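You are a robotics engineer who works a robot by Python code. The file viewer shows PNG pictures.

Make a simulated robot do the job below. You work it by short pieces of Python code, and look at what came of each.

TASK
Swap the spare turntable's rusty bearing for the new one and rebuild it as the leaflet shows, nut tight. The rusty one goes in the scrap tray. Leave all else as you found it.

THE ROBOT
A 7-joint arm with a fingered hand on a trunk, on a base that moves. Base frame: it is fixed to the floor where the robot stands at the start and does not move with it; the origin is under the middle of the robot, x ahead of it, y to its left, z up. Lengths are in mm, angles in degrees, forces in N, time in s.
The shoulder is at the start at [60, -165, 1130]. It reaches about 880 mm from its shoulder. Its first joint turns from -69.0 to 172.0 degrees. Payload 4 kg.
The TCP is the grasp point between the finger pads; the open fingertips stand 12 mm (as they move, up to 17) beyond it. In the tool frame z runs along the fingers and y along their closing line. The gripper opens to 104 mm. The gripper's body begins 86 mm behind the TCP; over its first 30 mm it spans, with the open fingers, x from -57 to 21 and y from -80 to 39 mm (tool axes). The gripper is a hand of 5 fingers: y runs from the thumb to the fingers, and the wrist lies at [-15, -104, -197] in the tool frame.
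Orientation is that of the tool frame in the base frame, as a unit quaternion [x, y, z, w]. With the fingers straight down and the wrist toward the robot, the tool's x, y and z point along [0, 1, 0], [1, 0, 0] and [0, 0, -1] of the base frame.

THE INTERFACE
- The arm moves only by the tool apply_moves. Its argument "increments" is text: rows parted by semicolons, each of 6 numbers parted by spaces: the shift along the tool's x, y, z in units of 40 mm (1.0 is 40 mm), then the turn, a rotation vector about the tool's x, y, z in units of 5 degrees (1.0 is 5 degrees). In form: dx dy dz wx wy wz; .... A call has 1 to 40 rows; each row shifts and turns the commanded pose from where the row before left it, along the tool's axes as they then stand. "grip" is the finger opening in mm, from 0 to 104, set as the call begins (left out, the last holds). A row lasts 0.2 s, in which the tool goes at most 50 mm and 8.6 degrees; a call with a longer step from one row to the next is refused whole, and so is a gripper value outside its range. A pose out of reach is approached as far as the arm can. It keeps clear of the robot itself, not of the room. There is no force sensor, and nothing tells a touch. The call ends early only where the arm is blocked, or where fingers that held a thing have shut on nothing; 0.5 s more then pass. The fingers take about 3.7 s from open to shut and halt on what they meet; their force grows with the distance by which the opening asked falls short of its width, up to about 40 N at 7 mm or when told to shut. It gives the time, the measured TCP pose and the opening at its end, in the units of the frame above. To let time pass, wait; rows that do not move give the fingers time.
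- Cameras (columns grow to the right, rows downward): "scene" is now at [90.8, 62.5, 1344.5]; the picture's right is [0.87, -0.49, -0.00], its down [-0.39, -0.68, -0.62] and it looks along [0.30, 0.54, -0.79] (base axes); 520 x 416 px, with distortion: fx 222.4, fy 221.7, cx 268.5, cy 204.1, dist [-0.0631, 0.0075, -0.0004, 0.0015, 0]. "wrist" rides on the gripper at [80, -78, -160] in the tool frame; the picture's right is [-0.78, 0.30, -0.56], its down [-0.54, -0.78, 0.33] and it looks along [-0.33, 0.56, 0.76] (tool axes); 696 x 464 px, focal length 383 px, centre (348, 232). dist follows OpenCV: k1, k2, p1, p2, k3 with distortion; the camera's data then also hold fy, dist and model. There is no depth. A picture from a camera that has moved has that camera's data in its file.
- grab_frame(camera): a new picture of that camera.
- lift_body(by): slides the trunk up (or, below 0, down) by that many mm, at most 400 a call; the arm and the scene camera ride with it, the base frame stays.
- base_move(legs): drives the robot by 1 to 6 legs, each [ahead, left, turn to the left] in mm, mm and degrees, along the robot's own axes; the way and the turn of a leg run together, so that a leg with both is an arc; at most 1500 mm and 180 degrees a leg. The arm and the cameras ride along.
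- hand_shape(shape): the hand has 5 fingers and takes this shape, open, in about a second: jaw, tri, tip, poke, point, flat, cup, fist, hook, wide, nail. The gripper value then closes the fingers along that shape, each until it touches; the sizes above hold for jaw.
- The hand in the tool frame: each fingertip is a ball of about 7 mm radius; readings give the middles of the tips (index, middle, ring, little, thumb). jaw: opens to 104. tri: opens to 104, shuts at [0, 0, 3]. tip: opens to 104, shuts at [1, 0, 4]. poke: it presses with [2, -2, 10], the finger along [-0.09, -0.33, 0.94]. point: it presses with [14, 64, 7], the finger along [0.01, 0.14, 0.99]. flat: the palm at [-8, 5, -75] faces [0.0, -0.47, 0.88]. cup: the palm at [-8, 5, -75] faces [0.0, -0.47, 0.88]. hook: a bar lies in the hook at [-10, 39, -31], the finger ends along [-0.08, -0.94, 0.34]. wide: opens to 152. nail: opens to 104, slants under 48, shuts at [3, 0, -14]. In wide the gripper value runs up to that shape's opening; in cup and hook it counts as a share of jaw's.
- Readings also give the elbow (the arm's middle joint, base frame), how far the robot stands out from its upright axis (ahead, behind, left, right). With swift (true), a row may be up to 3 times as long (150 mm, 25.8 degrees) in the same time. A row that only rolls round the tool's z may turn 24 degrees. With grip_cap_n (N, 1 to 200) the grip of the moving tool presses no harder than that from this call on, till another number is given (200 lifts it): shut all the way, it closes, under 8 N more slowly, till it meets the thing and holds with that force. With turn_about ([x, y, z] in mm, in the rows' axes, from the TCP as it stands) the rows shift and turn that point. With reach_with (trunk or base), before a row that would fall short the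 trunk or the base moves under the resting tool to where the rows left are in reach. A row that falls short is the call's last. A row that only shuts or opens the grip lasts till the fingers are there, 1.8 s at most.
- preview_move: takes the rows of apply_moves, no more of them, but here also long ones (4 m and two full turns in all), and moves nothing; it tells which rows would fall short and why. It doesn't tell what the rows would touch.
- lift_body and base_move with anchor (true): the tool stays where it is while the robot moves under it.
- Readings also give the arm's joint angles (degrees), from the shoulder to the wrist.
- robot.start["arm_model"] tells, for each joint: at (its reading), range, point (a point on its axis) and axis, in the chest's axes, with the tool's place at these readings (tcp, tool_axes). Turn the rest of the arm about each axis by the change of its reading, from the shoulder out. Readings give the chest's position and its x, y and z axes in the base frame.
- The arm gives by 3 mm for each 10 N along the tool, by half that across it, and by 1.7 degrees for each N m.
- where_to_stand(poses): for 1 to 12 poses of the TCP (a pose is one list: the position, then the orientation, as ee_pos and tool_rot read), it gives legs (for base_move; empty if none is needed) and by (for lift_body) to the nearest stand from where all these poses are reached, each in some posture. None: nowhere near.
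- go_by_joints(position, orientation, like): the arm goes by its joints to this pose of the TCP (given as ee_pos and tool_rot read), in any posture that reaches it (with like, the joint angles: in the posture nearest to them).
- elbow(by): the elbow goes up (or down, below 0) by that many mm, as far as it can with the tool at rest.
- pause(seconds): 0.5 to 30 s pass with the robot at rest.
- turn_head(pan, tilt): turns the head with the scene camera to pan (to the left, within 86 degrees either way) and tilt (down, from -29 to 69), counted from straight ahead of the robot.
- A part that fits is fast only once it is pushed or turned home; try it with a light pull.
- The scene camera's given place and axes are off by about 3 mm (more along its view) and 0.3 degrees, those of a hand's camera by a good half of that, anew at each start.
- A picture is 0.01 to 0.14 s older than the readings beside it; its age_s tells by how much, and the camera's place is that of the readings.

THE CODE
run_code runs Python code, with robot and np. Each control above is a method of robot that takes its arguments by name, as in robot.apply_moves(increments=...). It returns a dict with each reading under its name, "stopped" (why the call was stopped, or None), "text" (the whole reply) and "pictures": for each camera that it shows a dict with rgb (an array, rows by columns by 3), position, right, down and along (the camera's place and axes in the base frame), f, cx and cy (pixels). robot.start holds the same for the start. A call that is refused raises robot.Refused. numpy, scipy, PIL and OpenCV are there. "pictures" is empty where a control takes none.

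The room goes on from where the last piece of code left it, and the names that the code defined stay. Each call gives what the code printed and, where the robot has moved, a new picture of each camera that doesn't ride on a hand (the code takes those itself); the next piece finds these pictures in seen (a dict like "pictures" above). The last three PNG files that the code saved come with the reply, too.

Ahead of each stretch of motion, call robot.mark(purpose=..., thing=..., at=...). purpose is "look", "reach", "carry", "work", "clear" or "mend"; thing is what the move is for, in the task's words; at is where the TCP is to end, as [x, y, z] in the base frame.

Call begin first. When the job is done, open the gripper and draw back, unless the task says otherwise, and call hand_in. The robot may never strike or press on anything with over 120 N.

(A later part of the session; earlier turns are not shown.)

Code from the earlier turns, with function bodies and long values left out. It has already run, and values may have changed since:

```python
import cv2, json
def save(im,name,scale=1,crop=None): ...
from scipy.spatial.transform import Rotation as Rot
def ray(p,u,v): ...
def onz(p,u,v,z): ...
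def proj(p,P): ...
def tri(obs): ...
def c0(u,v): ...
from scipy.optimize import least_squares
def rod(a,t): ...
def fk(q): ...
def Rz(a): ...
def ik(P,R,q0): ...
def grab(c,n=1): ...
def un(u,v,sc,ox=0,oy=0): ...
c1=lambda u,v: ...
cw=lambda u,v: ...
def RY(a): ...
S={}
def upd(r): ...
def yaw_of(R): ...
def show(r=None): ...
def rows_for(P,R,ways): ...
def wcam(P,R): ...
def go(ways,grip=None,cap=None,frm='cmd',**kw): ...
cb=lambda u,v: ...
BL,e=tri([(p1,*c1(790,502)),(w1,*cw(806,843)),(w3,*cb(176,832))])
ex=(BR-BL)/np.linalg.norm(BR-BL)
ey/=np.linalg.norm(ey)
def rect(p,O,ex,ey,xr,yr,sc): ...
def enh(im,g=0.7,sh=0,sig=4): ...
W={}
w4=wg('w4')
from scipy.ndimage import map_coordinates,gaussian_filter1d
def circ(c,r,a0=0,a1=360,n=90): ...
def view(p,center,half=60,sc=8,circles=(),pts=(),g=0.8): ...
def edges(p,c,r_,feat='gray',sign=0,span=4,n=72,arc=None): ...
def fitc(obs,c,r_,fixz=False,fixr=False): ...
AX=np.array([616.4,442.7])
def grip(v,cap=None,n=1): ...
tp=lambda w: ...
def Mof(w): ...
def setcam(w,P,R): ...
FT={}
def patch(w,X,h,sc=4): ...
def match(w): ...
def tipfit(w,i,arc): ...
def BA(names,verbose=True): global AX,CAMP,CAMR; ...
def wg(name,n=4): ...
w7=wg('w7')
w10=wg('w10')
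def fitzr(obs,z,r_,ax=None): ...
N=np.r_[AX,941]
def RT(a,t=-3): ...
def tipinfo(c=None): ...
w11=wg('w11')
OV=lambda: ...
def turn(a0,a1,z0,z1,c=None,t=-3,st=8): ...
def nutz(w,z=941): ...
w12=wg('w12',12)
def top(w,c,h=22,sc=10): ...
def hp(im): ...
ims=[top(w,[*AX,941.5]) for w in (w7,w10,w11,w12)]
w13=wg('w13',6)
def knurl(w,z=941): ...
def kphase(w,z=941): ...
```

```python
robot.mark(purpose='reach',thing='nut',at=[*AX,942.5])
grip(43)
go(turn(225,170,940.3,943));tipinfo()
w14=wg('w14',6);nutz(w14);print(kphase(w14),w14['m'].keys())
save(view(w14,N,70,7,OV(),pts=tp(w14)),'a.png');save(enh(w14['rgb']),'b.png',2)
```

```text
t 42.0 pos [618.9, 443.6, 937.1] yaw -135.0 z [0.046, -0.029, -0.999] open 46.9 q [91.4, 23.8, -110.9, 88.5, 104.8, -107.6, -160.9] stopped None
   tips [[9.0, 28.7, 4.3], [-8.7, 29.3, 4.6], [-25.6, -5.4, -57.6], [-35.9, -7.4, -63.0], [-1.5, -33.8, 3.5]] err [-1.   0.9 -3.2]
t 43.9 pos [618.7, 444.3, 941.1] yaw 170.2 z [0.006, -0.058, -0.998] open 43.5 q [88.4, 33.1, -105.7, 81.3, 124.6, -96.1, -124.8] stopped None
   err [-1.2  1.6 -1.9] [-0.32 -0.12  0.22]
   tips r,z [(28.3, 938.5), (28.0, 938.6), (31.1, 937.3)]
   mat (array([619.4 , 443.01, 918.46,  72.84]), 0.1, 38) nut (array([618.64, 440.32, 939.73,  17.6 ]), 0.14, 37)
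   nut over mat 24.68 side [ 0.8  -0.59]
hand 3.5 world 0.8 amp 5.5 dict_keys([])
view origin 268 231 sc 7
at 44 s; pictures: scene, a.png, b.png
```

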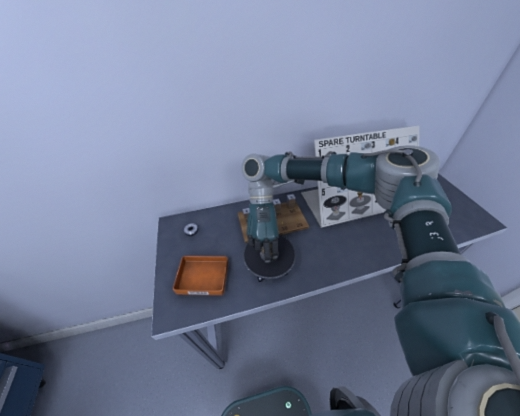

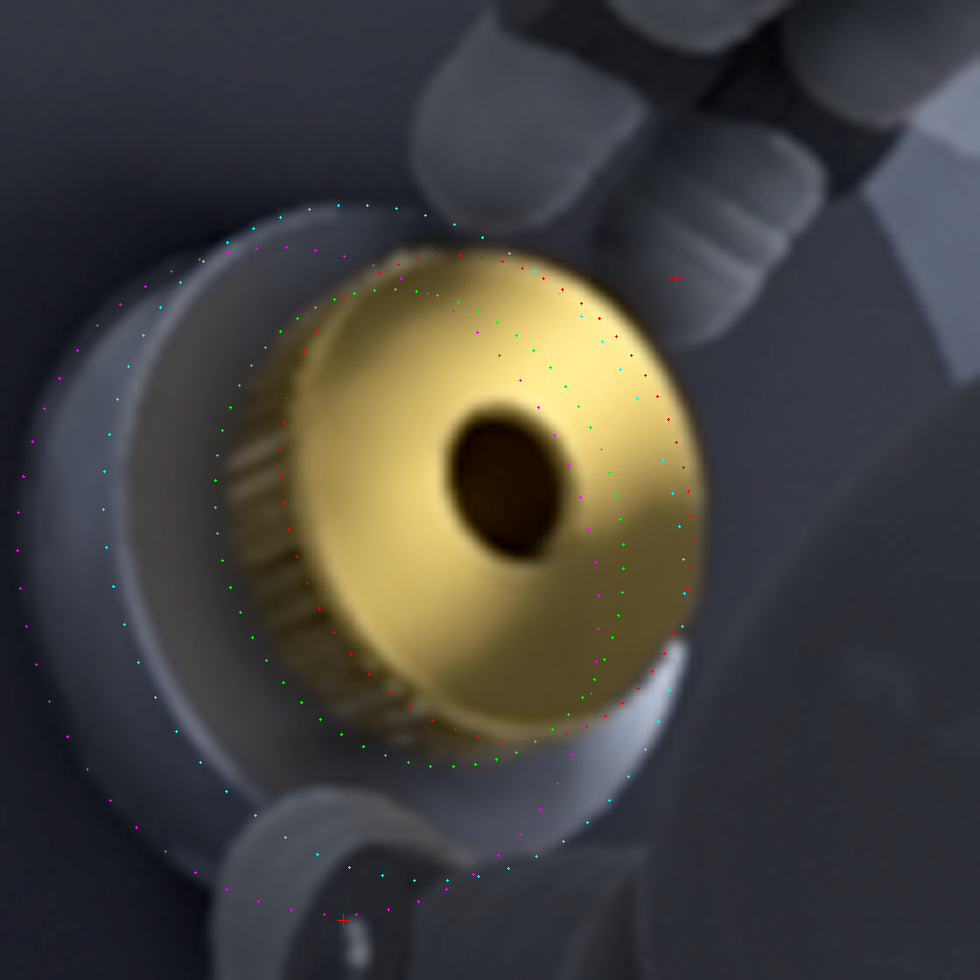

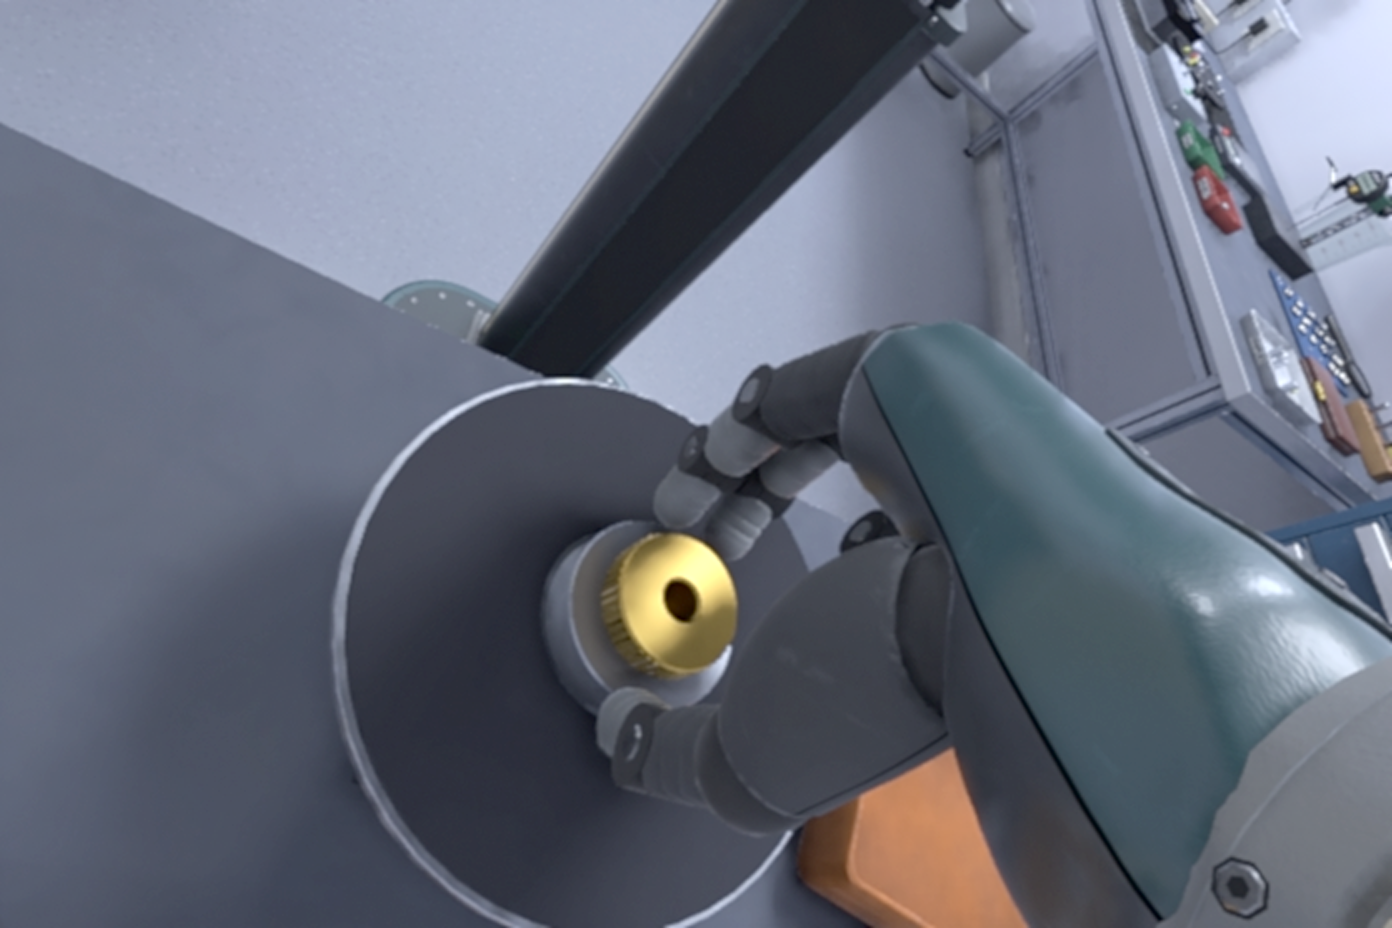

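```python
robot.mark(purpose='reach',thing='nut',at=[*AX,939.5])
go(turn(170,-60,943,942.5,st=8.4)+turn(-60,-75,942.5,941.5),grip=41);tipinfo()
w15=wg('w15',6);nutz(w15);print(kphase(w15),w15['m'].keys())
save(view(w15,N,70,7,OV(),pts=tp(w15)),'a.png')
```

```text
t 50.3 pos [618.7, 442.7, 941.0] yaw -74.8 z [0.048, 0.023, -0.999] open 41.1 q [90.0, 28.2, -109.2, 112.4, 69.2, -110.4, 160.1] stopped None
   err [-1.2  0.  -0.5] [-0.17 -0.15  0.24]
   tips r,z [(28.4, 938.3), (28.0, 938.4), (29.2, 936.1)]
   mat (array([619.05, 443.23, 917.56,  72.84]), 0.05, 36) nut (array([619.86, 442.68, 940.65,  17.6 ]), 0.07, 37)
   nut over mat 24.30 side [-0.08 -0.34]
hand 0.3 world 0.1 amp 8.8 dict_keys(['d11', 'd13', 'd16', 'd20', 'd30', 'd40', 'd50', 'b11', 'b13', 'b30'])
view origin 271 233 sc 7
at 50 s; pictures: scene, a.png
```

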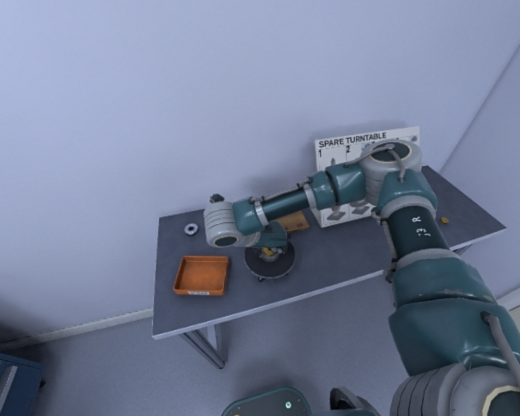

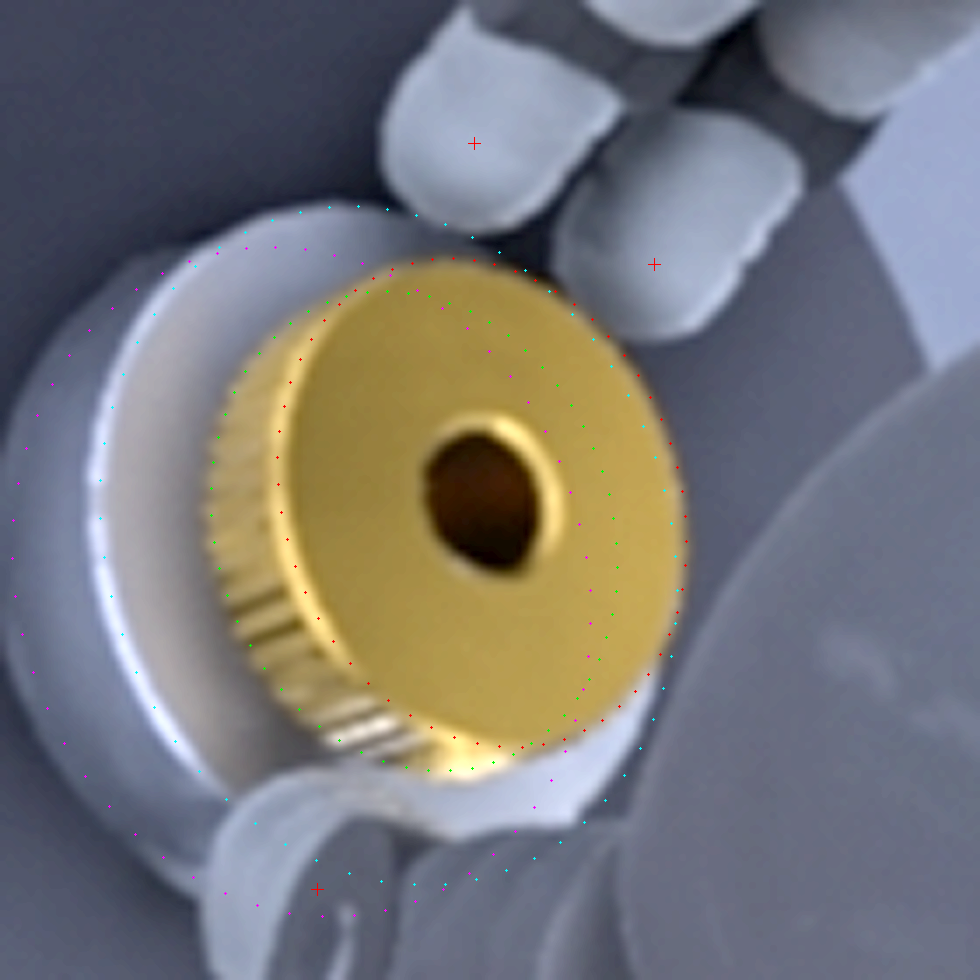

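```python
S['CP']=S['CP']+[-0.8,0,0]
go([([*AX,939.8],RT(-75),2)])
grip(0,cap=200);tipinfo()
w16=wg('w16',4);print(kphase(w16))
if S['r']['opening']>25:
    robot.mark(purpose='work',thing='nut',at=[*AX,939.8])
    go(turn(-75,-49,939.8,939.8,st=5));tipinfo();print(S['r']['fingertips'])
w17=wg('w17',4);print(kphase(w17));nutz(w17)
save(np.hstack([view(w,N,70,6,OV(),pts=tp(w)) for w in (w16,w17)]),'a.png');save(np.vstack([knurl(w) for w in (w15,w16,w17)]),'b.png')
```

```text
t 51.0 pos [619.6, 441.6, 938.9] yaw -74.8 z [0.048, 0.023, -0.999] open 42.7 q [91.2, 27.9, -110.9, 112.6, 70.0, -109.0, 160.6] stopped None
   err [-0.3 -1.1 -0.9] [-0.17 -0.15  0.24]
t 52.3 pos [622.5, 441.8, 939.7] yaw -74.8 z [0.048, 0.023, -0.999] open 31.7 q [91.4, 28.0, -110.8, 112.5, 70.0, -109.1, 160.4] stopped None
   tips [[9.4, 20.4, 3.7], [-9.2, 22.3, 4.6], [-25.6, -6.7, -56.2], [-36.5, -8.6, -62.5], [-0.4, -26.0, 2.8]] err [ 2.6 -0.9 -0.1]
   tips r,z [(23.5, 937.1), (26.8, 936.3), (24.1, 935.5)]
hand 7.4 world 7.2 amp 12.2
t 54.0 pos [620.3, 443.0, 942.4] yaw -49.4 z [0.027, 0.04, -0.999] open 27.8 q [97.5, 31.8, -119.0, 122.4, 57.2, -97.6, 144.1] stopped None
   err [0.4 0.3 2.6] [-0.19  0.16 -0.4 ]
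   tips r,z [(21.4, 939.4), (24.1, 939.3), (24.7, 938.8)]
[[9.1, 18.8, 3.9], [-8.9, 21.7, 4.1], [-25.0, -5.7, -60.4], [-36.5, -7.1, -66.4], [1.1, -25.3, 2.4]]
hand 0.6 world 3.3 amp 1.7
   mat (array([617.46, 440.92, 920.42,  72.84]), 0.11, 30) nut (array([619.42, 441.85, 941.92,  17.6 ]), 0.09, 37)
   nut over mat 24.38 side [-0.1   0.51]
view origin 266 235 sc 6
view origin 267 236 sc 6
at 54 s; pictures: scene, a.png, b.png
```

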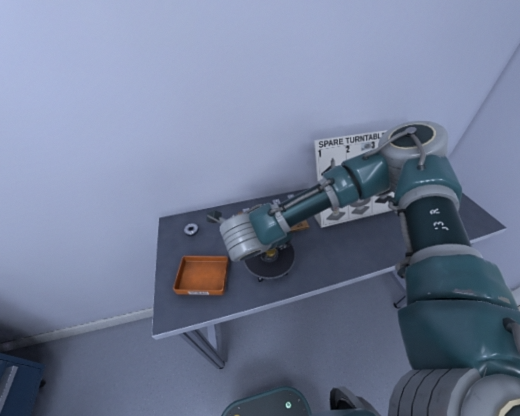

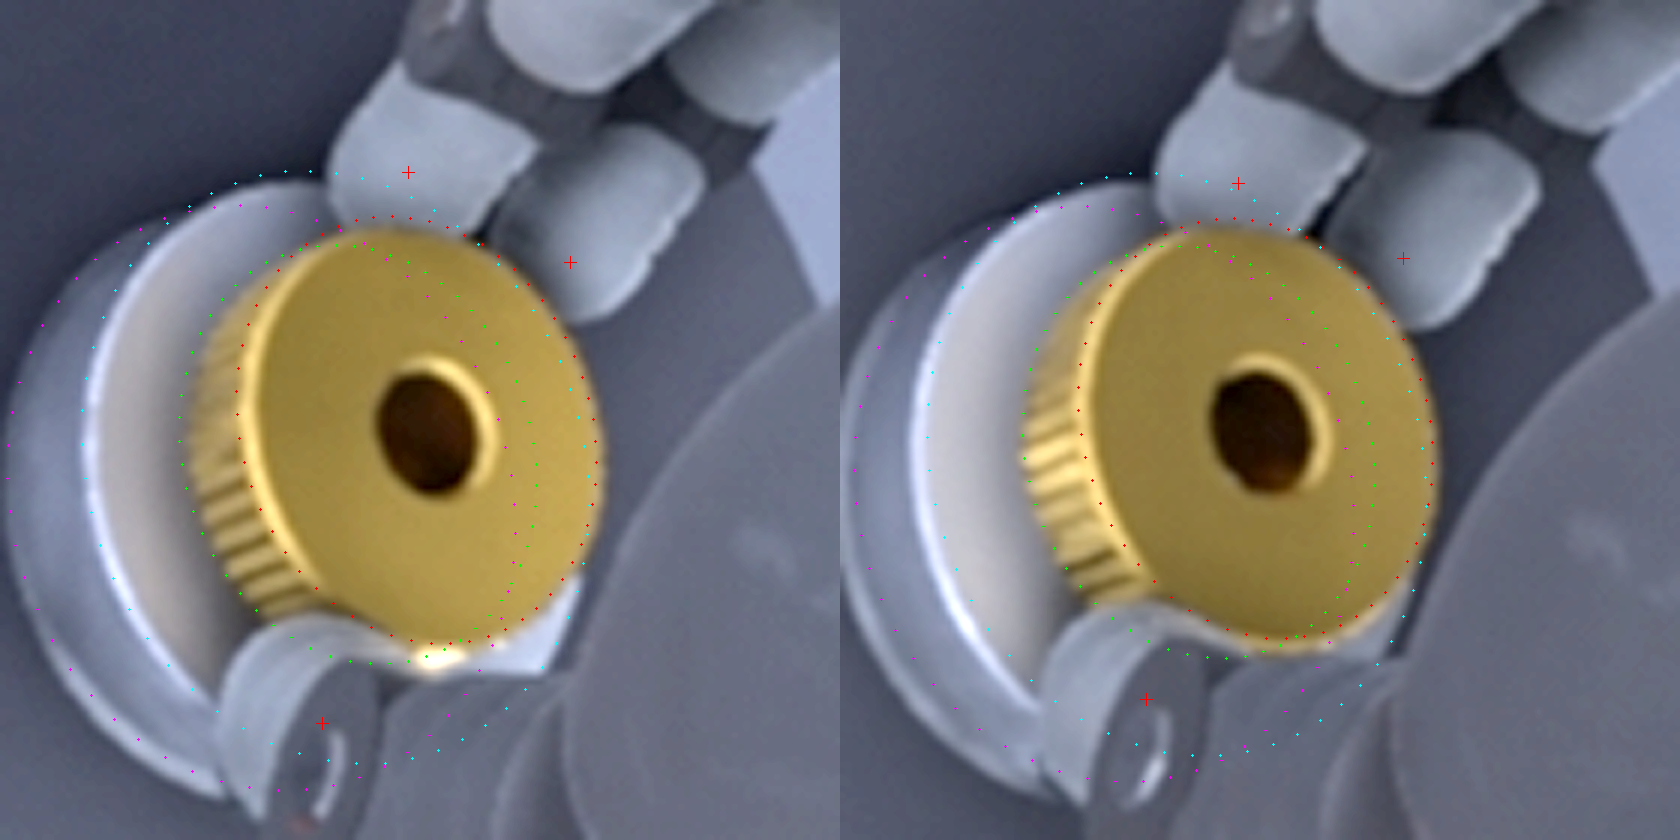

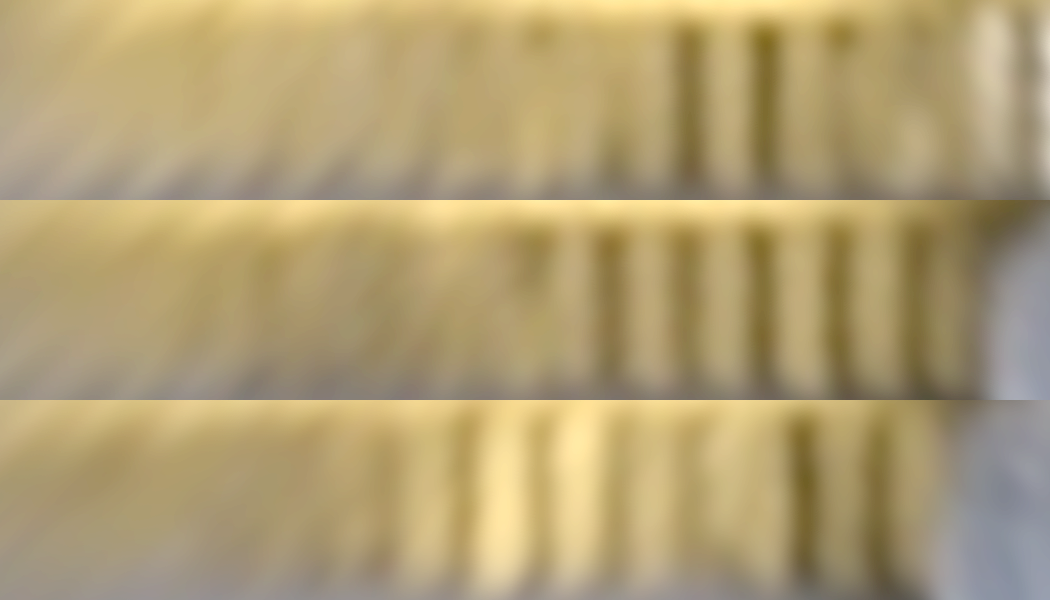

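```python
def refine(w,verbose=True):
    if len(w['m'])<2: w['Pt'],w['Rt']=w['P'],w['R'];return
    X=np.array([FT[k] for k in w['m']]);U=np.array(list(w['m'].values()))
    def f(d):
        c=wcam(w['P']+d[:3],Rot.from_rotvec(np.radians(d[3:])).as_matrix()@w['R']);return np.r_[d[:3]/.55,d[3:]/.1,(proj(c,X)-U).ravel()/.15]
    z=least_squares(f,np.zeros(6),loss='soft_l1',f_scale=2);d=z.x
    w['Pt']=w['P']+d[:3];w['Rt']=Rot.from_rotvec(np.radians(d[3:])).as_matrix()@w['R'];setcam(w,w['Pt'],w['Rt'])
    if verbose: print('   refined',w['Pt'],d,len(X),'px rms %.2f'%(np.sqrt(np.mean(z.fun[6:]**2))*.15))
def fittilt(w,E,c,r_):
    O=w['position'];D=np.array([ray(w,*q)[1] for q in E])
    def f(x):
        n=np.array([x[3],x[4],1.]);Q=O+D*(((x[:3]-O)@n)/(D@n))[:,None];return np.linalg.norm(Q-x[:3],axis=1)-r_
    z=least_squares(f,np.r_[c,0,0],loss='soft_l1',f_scale=.1,x_scale=[1,1,1,.01,.01]);return z.x[:3].round(2),np.degrees(z.x[3:]).round(2),round(float(np.median(abs(z.fun))),2)
for n in ('w5','w6','w7','w8','w15','w16','w17'):
    w=W[n];print(n);refine(w)
    E=edges(w,[*AX,941],17.6,'yellow',-1,4,arc=[(-60,125)])
    print('   nut',fitc([(w,E)],N,17.6,fixz=True,fixr=True),fitzr([(w,E)],941,17.6),'mat',fittilt(w,edges(w,[*AX,917.2],72.84,'gray',1,6,n=144,arc=[(70,300)]),[*AX,917.2],72.84))
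    print('   tips z',[(w['Pt']+w['Rt']@t)[2].round(1) for t in w['tips'][[0,1,4]]])
```

```text
w5
   refined [616.08 441.76 947.99] [-0.42 -0.34  0.49  0.01 -0.06  0.1 ] 10 px rms 0.15
   nut (array([620.27, 442.69, 941.  ,  17.6 ]), 0.12, 37) (array([941.37,  17.64]), 0.09, 37) mat (array([619.85, 442.68, 917.64]), array([-0.06,  0.13]), 0.04)
   tips z [np.float64(944.1), np.float64(943.7), np.float64(946.4)]
w6
   refined [617.25 441.1  950.31] [-0.05  1.2   0.01  0.1   0.08  0.06] 9 px rms 0.04
   nut (array([619.89, 442.83, 941.  ,  17.6 ]), 0.3, 26) (array([940.32,  17.98]), 0.26, 26) mat (array([619.84, 442.72, 917.4 ]), array([-0.07,  0.11]), 0.04)
   tips z [np.float64(947.3), np.float64(946.1), np.float64(947.8)]
w7
   refined [619.3  440.96 941.68] [-0.2  -0.24  0.38  0.05 -0.02 -0.01] 9 px rms 0.05
   nut (array([619.87, 442.83, 941.  ,  17.6 ]), 0.07, 37) (array([940.78,  17.69]), 0.06, 37) mat (array([619.95, 442.66, 917.01]), array([-0.06, -0.03]), 0.04)
   tips z [np.float64(938.1), np.float64(937.8), np.float64(938.5)]
w8
   refined [619.22 441.39 942.68] [ 0.42  0.59 -0.52  0.08  0.05  0.11] 9 px rms 0.08
   nut (array([620.11, 442.68, 941.  ,  17.6 ]), 0.12, 37) (array([941.51,  17.4 ]), 0.1, 37) mat (array([618.87, 442.1 , 917.77]), array([-1.62, -0.55]), 0.05)
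   tips z [np.float64(938.7), np.float64(938.2), np.float64(940.0)]
w15
   refined [619.42 442.67 940.91] [ 0.72 -0.03 -0.09  0.09 -0.01 -0.14] 10 px rms 0.05
   nut (array([620.19, 442.73, 941.  ,  17.6 ]), 0.08, 37) (array([941.27,  17.61]), 0.06, 37) mat (array([619.85, 443.28, 917.39]), array([-0.22,  0.07]), 0.05)
   tips z [np.float64(938.3), np.float64(938.3), np.float64(936.0)]
w16
   refined [621.49 442.7  940.85] [-1.01  0.9   1.15  0.22  0.07 -0.01] 10 px rms 0.14
   nut (array([619.89, 442.6 , 941.  ,  17.6 ]), 0.11, 37) (array([941.32,  17.37]), 0.1, 37) mat (array([619.5 , 442.84, 917.12]), array([-0.96, -0.42]), 0.05)
   tips z [np.float64(938.3), np.float64(937.5), np.float64(936.7)]
w17
   refined [621.   443.46 941.95] [ 0.7   0.46 -0.45 -0.01  0.06  0.05] 12 px rms 0.09
   nut (array([620.53, 442.41, 941.  ,  17.6 ]), 0.13, 37) (array([941.71,  17.56]), 0.27, 37) mat (array([618.67, 441.97, 918.07]), array([-0.99, -0.57]), 0.04)
   tips z [np.float64(939.0), np.float64(938.9), np.float64(938.4)]
at 54 s; pictures: none, as the robot has not moved
```

```python
robot.mark(purpose='work',thing='nut',at=[*AX,939.8])
go(turn(-49,-39.5,939.8,939.8,st=5));tipinfo();print(S['r']['fingertips'])
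w18=wg('w18',4);refine(w18);print(kphase(w18))
save(np.hstack([view(w,N,70,6,OV(),pts=tp(w)) for w in (w17,w18)]),'a.png');save(np.vstack([knurl(w) for w in (w16,w17,w18)]),'b.png')
```

```text
t 54.9 pos [620.5, 442.9, 942.4] yaw -39.9 z [0.018, 0.045, -0.999] open 25.9 q [98.7, 34.5, -120.9, 125.6, 51.5, -93.2, 137.2] stopped None
   err [0.6 0.2 2.6] [-0.13  0.23 -0.39]
   tips r,z [(21.3, 939.4), (24.4, 939.7), (24.9, 937.8)]
[[9.1, 18.8, 3.9], [-10.4, 21.3, 3.7], [-24.9, -4.6, -61.5], [-36.3, -6.7, -67.9], [2.8, -25.4, 3.4]]
   refined [621.38 443.2  941.82] [ 0.88  0.3  -0.58 -0.11  0.04  0.01] 11 px rms 0.11
hand 6.4 world 3.6 amp 4.2
view origin 267 237 sc 6
view origin 266 236 sc 6
at 55 s; pictures: scene, a.png, b.png
```

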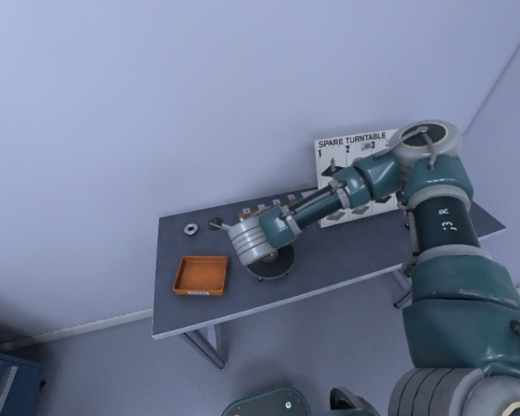

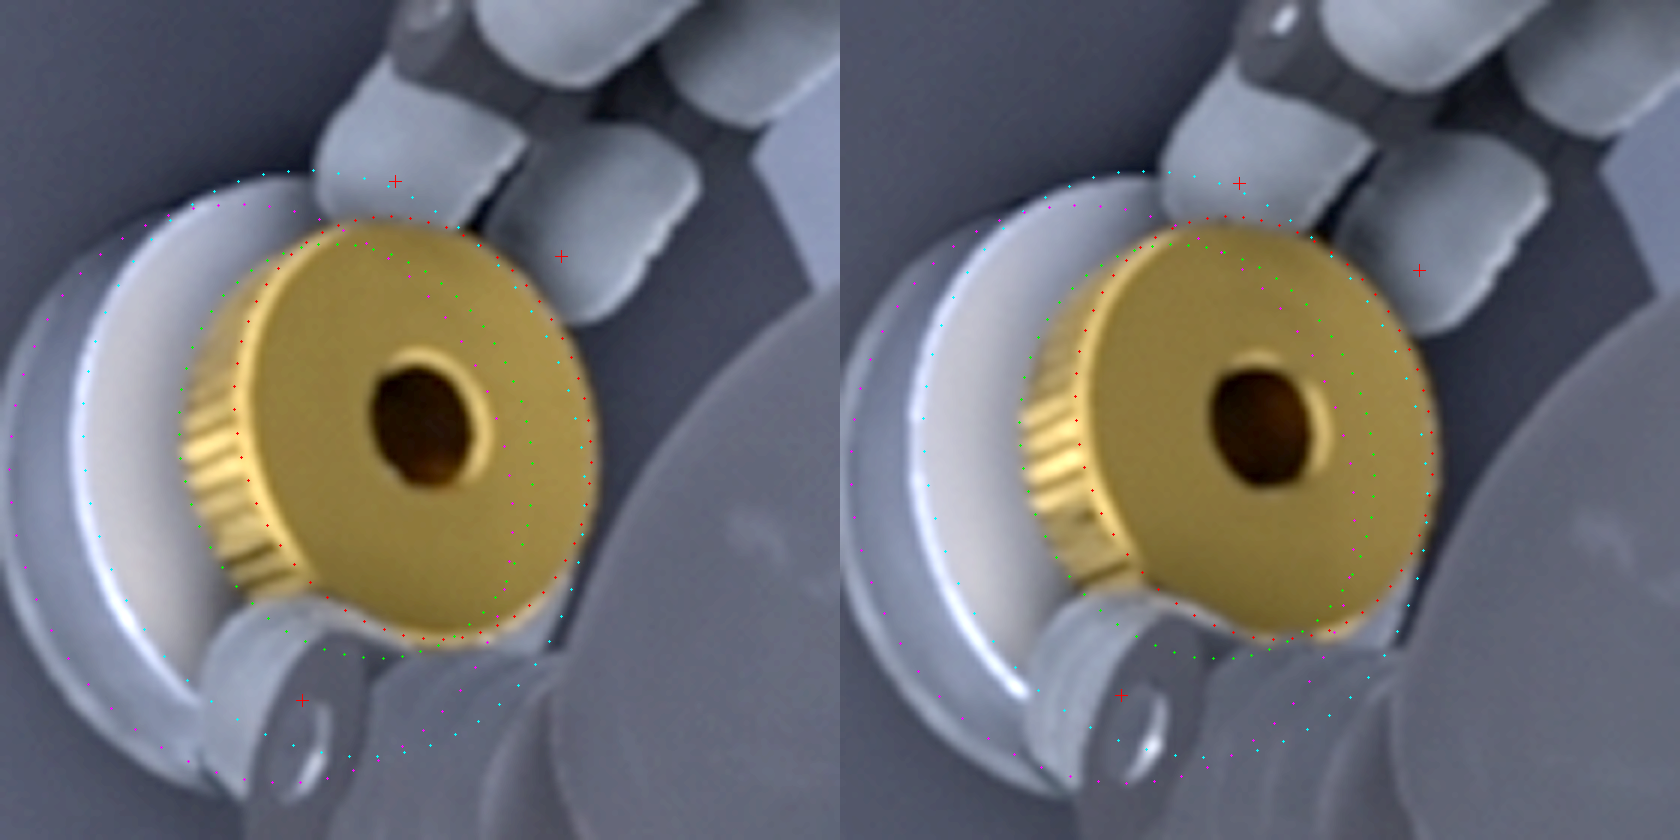

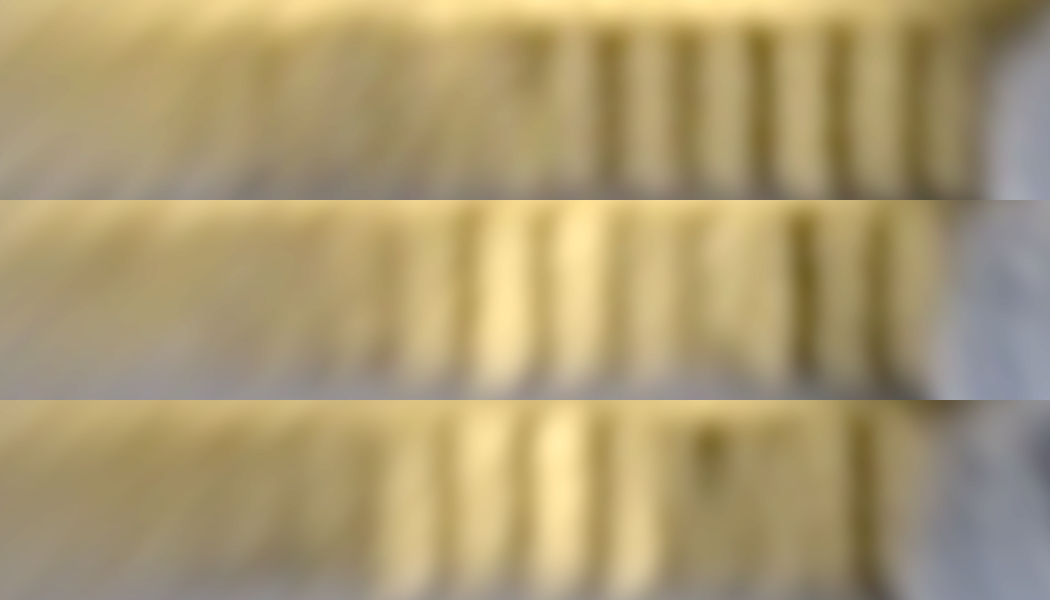

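```python
r=upd(robot.pause(seconds=2));show();tipinfo();print(r['text'])
w19=wg('w19',4);refine(w19);print(kphase(w19))
p19=grab('scene',6)
save(view(w19,N,110,5,pts=tp(w19)),'a.png');save(np.vstack([knurl(w) for w in (w17,w18,w19)]),'b.png')
save(enh(rect(w4,BL,ex,ey,(0,220),(0,120),6),0.9,1.0,8),'c.png')
```

```text
t 56.9 pos [619.9, 442.8, 942.0] yaw -39.6 z [0.016, 0.046, -0.999] open 22.5 q [98.7, 34.5, -121.0, 125.8, 51.2, -93.0, 137.2] stopped None
   tips r,z [(21.7, 938.3), (26.2, 939.4), (23.9, 938.1)]
time_s: 56.9
ee_pos: [619.9, 442.8, 942.0]
tool_rot: [0.216, 0.976, 0.024, 0.003]
opening: 22.5
shape: tri
fingertips: [[7.2, 20.1, 4.7], [-17.1, 19.7, 3.5], [-24.7, -3.5, -64.6], [-36.1, -5.5, -68.9], [2.0, -24.1, 2.8]]
joint angles: [98.7, 34.5, -121.0, 125.8, 51.2, -93.0, 137.2]
elbow: [867.6, 391.3, 1274.7]
trunk travel left (down, up): [-735.0, 175.0]
robot x, y, heading: [625.8, -33.9, 104.8]
stands out: [505.0, 240.0, 240.0, 421.0]
chest position: [624.8, -28.8, 1239.6]
chest axes: [[-0.2556, 0.9668, -0.0021], [-0.9668, -0.2556, 0.0017], [0.0011, 0.0024, 1.0]]
head pan, tilt: [-14.9, 45.0]
   refined [619.85 442.84 941.61] [-0.05  0.04 -0.39 -0.05  0.05  0.07] 12 px rms 0.09
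hand 1.3 world 6.3 amp 3.2
view origin 229 195 sc 5
at 57 s; pictures: scene, a.png, b.png, c.png
```

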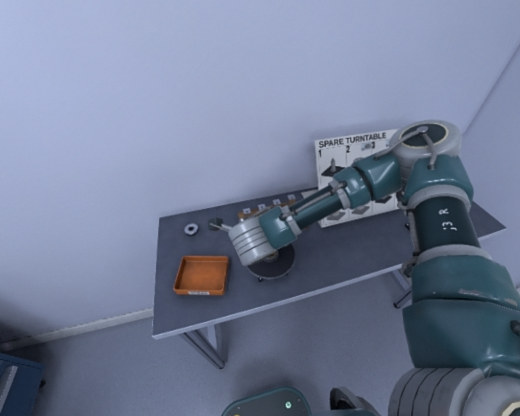

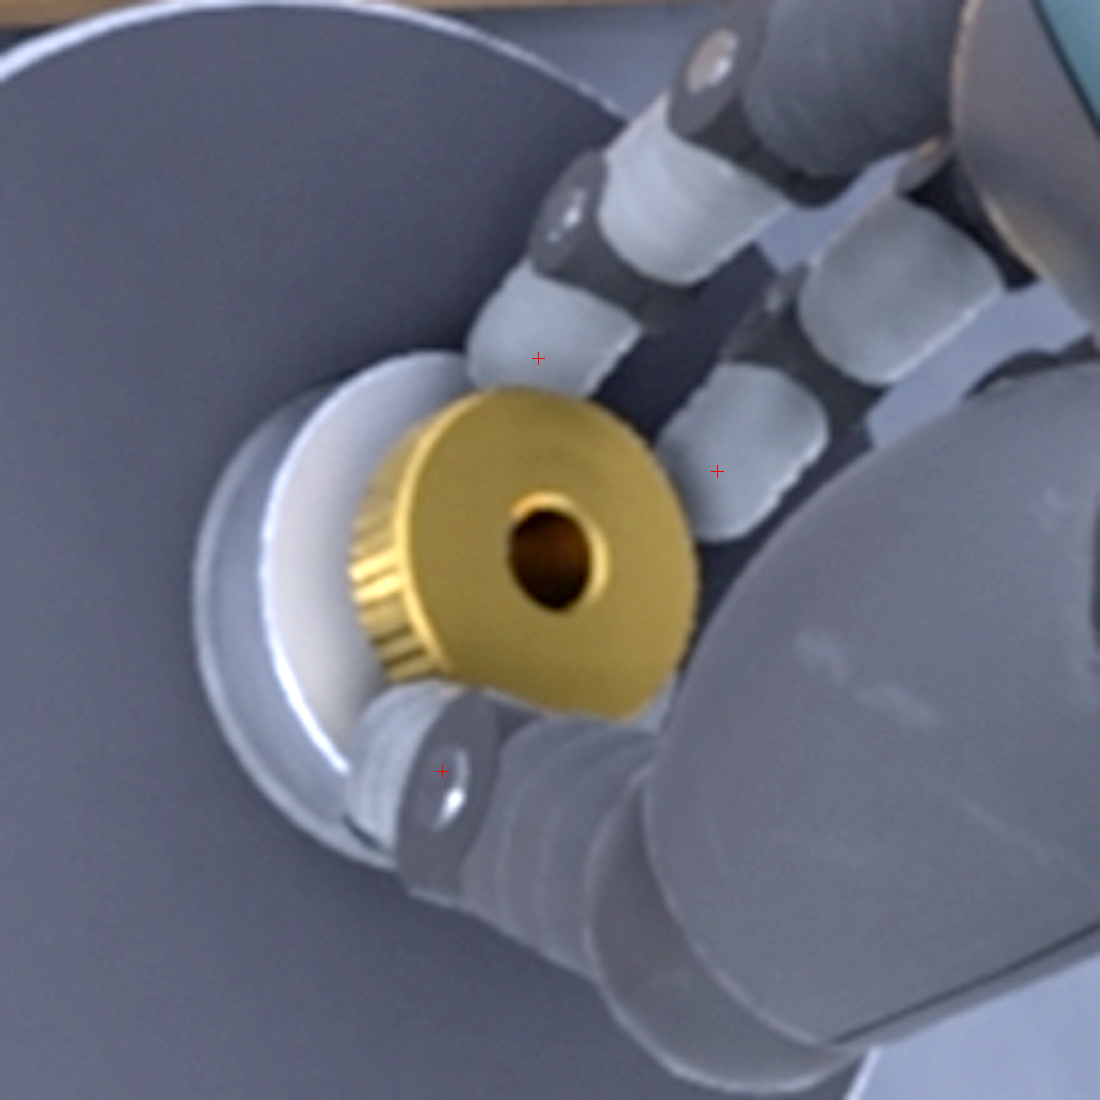

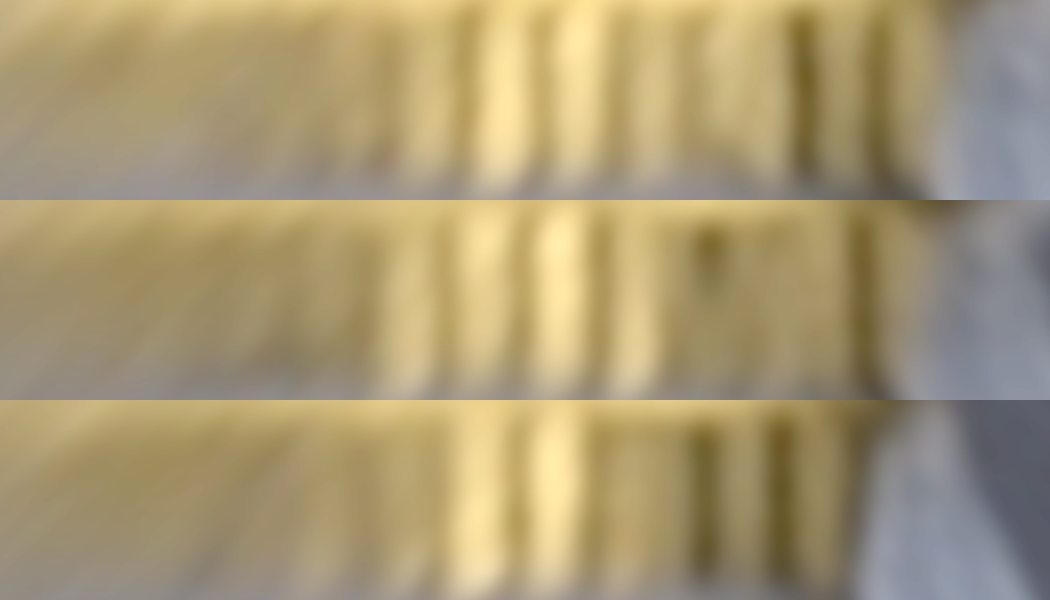

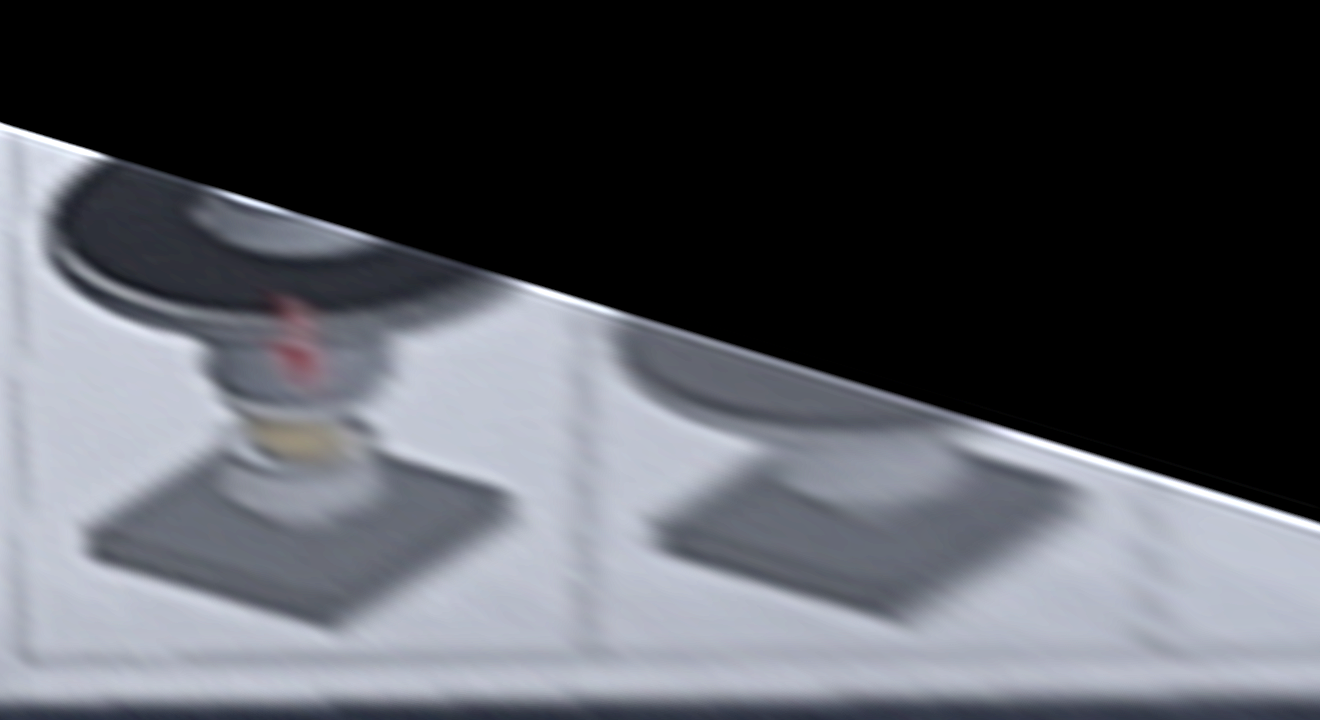

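```python
robot.mark(purpose='work',thing='nut',at=[*AX,939.8])
go(turn(-39.5,-15,939.8,939.8,st=8.2));tipinfo();print(S['r']['fingertips'])
w20=wg('w20',4);refine(w20);print(kphase(w20))
print(fitzr([(w20,edges(w20,[*AX,941],17.6,'yellow',-1,4,arc=[(-60,125)]))],941,17.6))
save(view(w20,N,110,5,pts=tp(w20)),'a.png');save(np.vstack([knurl(w) for w in (w18,w19,w20)]),'b.png')
```

```text
t 57.9 pos [619.8, 443.7, 941.4] yaw -15.3 z [-0.004, 0.048, -0.999] open 22.4 q [100.4, 43.4, -124.1, 131.1, 38.0, -79.1, 116.5] stopped None
   err [-0.1  1.   1.6] [-0.25  0.25 -0.28]
   tips r,z [(22.9, 937.4), (25.6, 939.1), (23.9, 937.7)]
[[6.9, 20.6, 5.0], [-16.6, 18.5, 3.1], [-24.7, -3.5, -64.6], [-36.1, -5.5, -68.9], [6.2, -24.2, 2.6]]
   refined [621.15 442.8  941.92] [ 1.35 -0.9   0.52  0.02 -0.02 -0.23] 7 px rms 0.13
hand 7.4 world 6.7 amp 5.0
(array([941.69,  17.5 ]), 0.24, 37)
view origin 226 194 sc 5
at 58 s; pictures: scene, a.png, b.png
```

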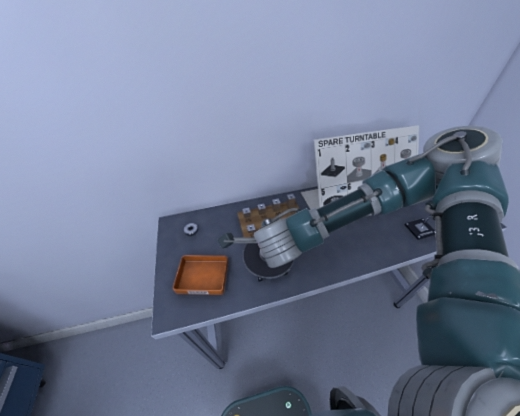

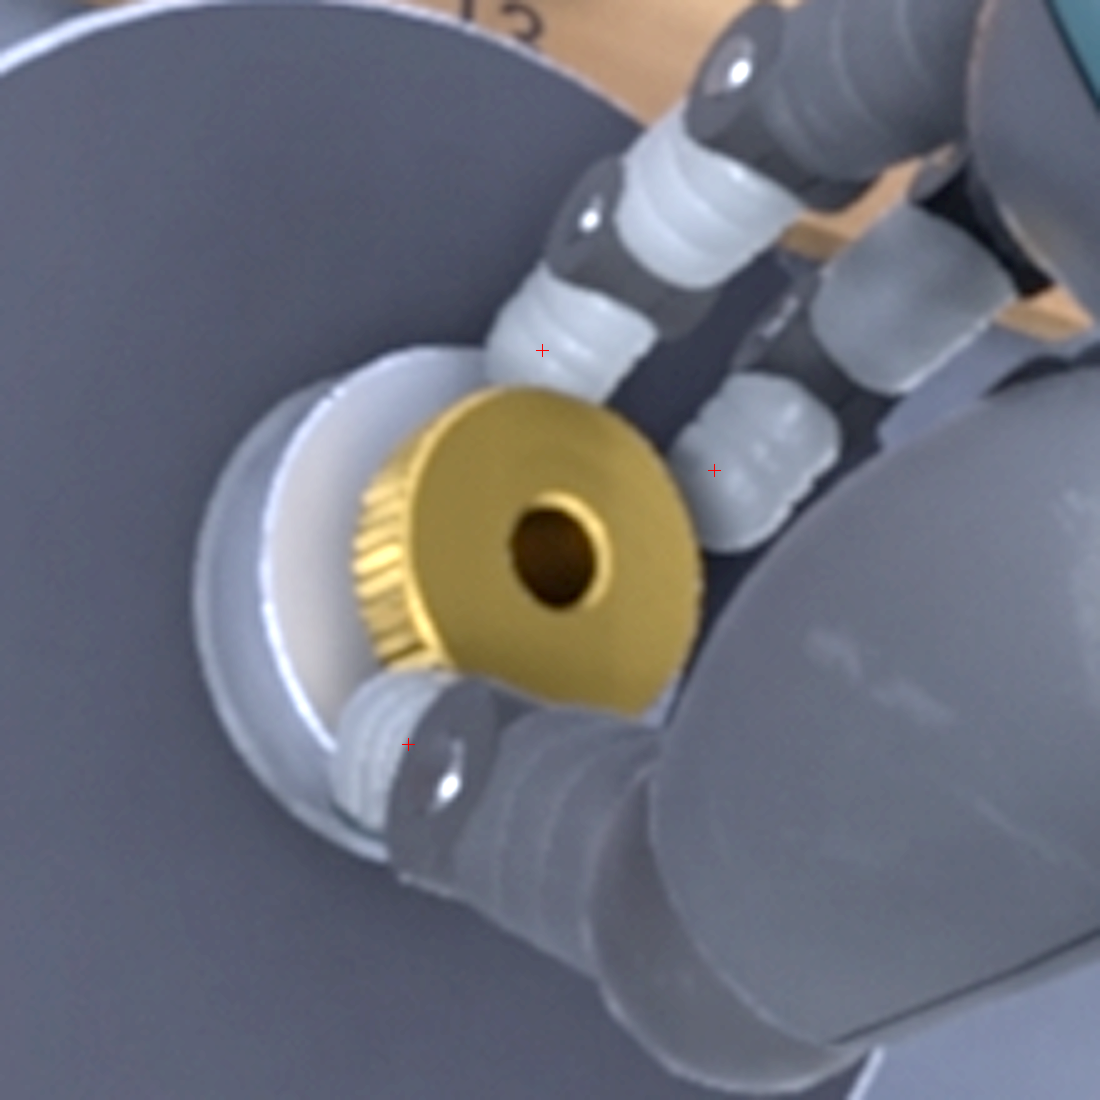

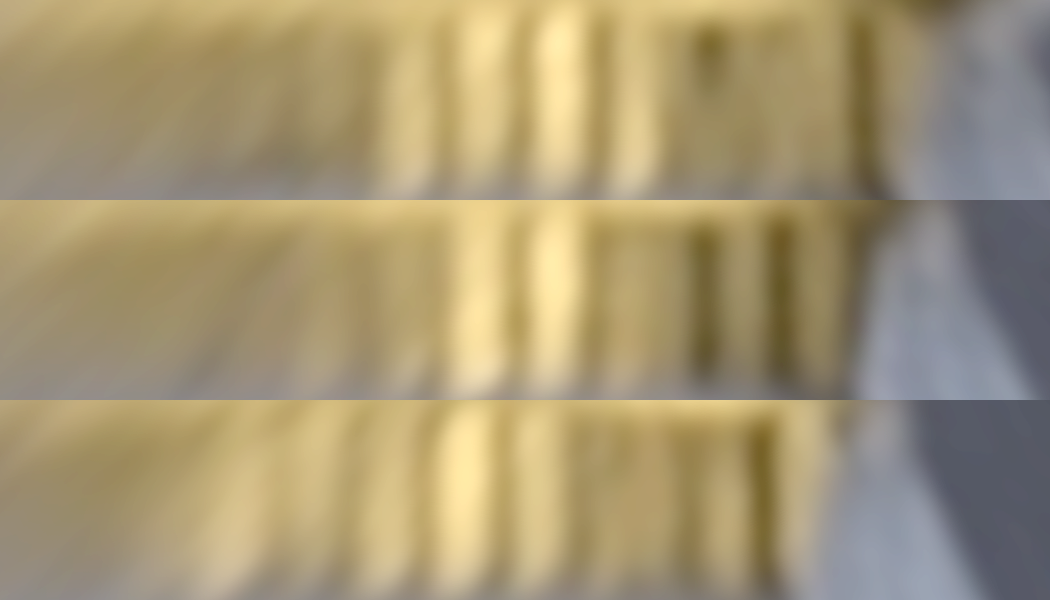

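```python
robot.mark(purpose='work',thing='nut',at=[*AX,940.5])
go(turn(-15,-54.5,939.8,940.5,st=8.2));tipinfo();print(S['r']['fingertips'])
w21=wg('w21',4);refine(w21);print(kphase(w21))
print(fitzr([(w21,edges(w21,[*AX,941],17.6,'yellow',-1,4,arc=[(-60,125)]))],941,17.6))
save(view(w21,N,110,5,pts=tp(w21)),'a.png');save(np.vstack([knurl(w) for w in (w17,w19,w20,w21)]),'b.png')
```

```text
t 59.2 pos [617.3, 444.0, 941.4] yaw -53.9 z [0.032, 0.048, -0.998] open 20.2 q [93.1, 32.1, -114.0, 120.9, 57.1, -102.9, 145.9] stopped None
   err [-2.6  1.3  0.9] [0.43 0.06 0.65]
   tips r,z [(22.8, 937.6), (24.6, 939.0), (24.9, 938.3)]
[[8.5, 20.1, 5.0], [-17.9, 19.9, 3.4], [-24.7, -3.5, -64.6], [-36.1, -5.5, -68.9], [-4.7, -24.3, 1.7]]
   refined [618.82 443.67 941.73] [ 1.52 -0.33  0.33  0.07  0.15 -0.09] 12 px rms 0.08
hand 5.0 world 3.2 amp 5.0
(array([941.91,  17.38]), 0.18, 37)
view origin 231 196 sc 5
at 59 s; pictures: scene, a.png, b.png
```

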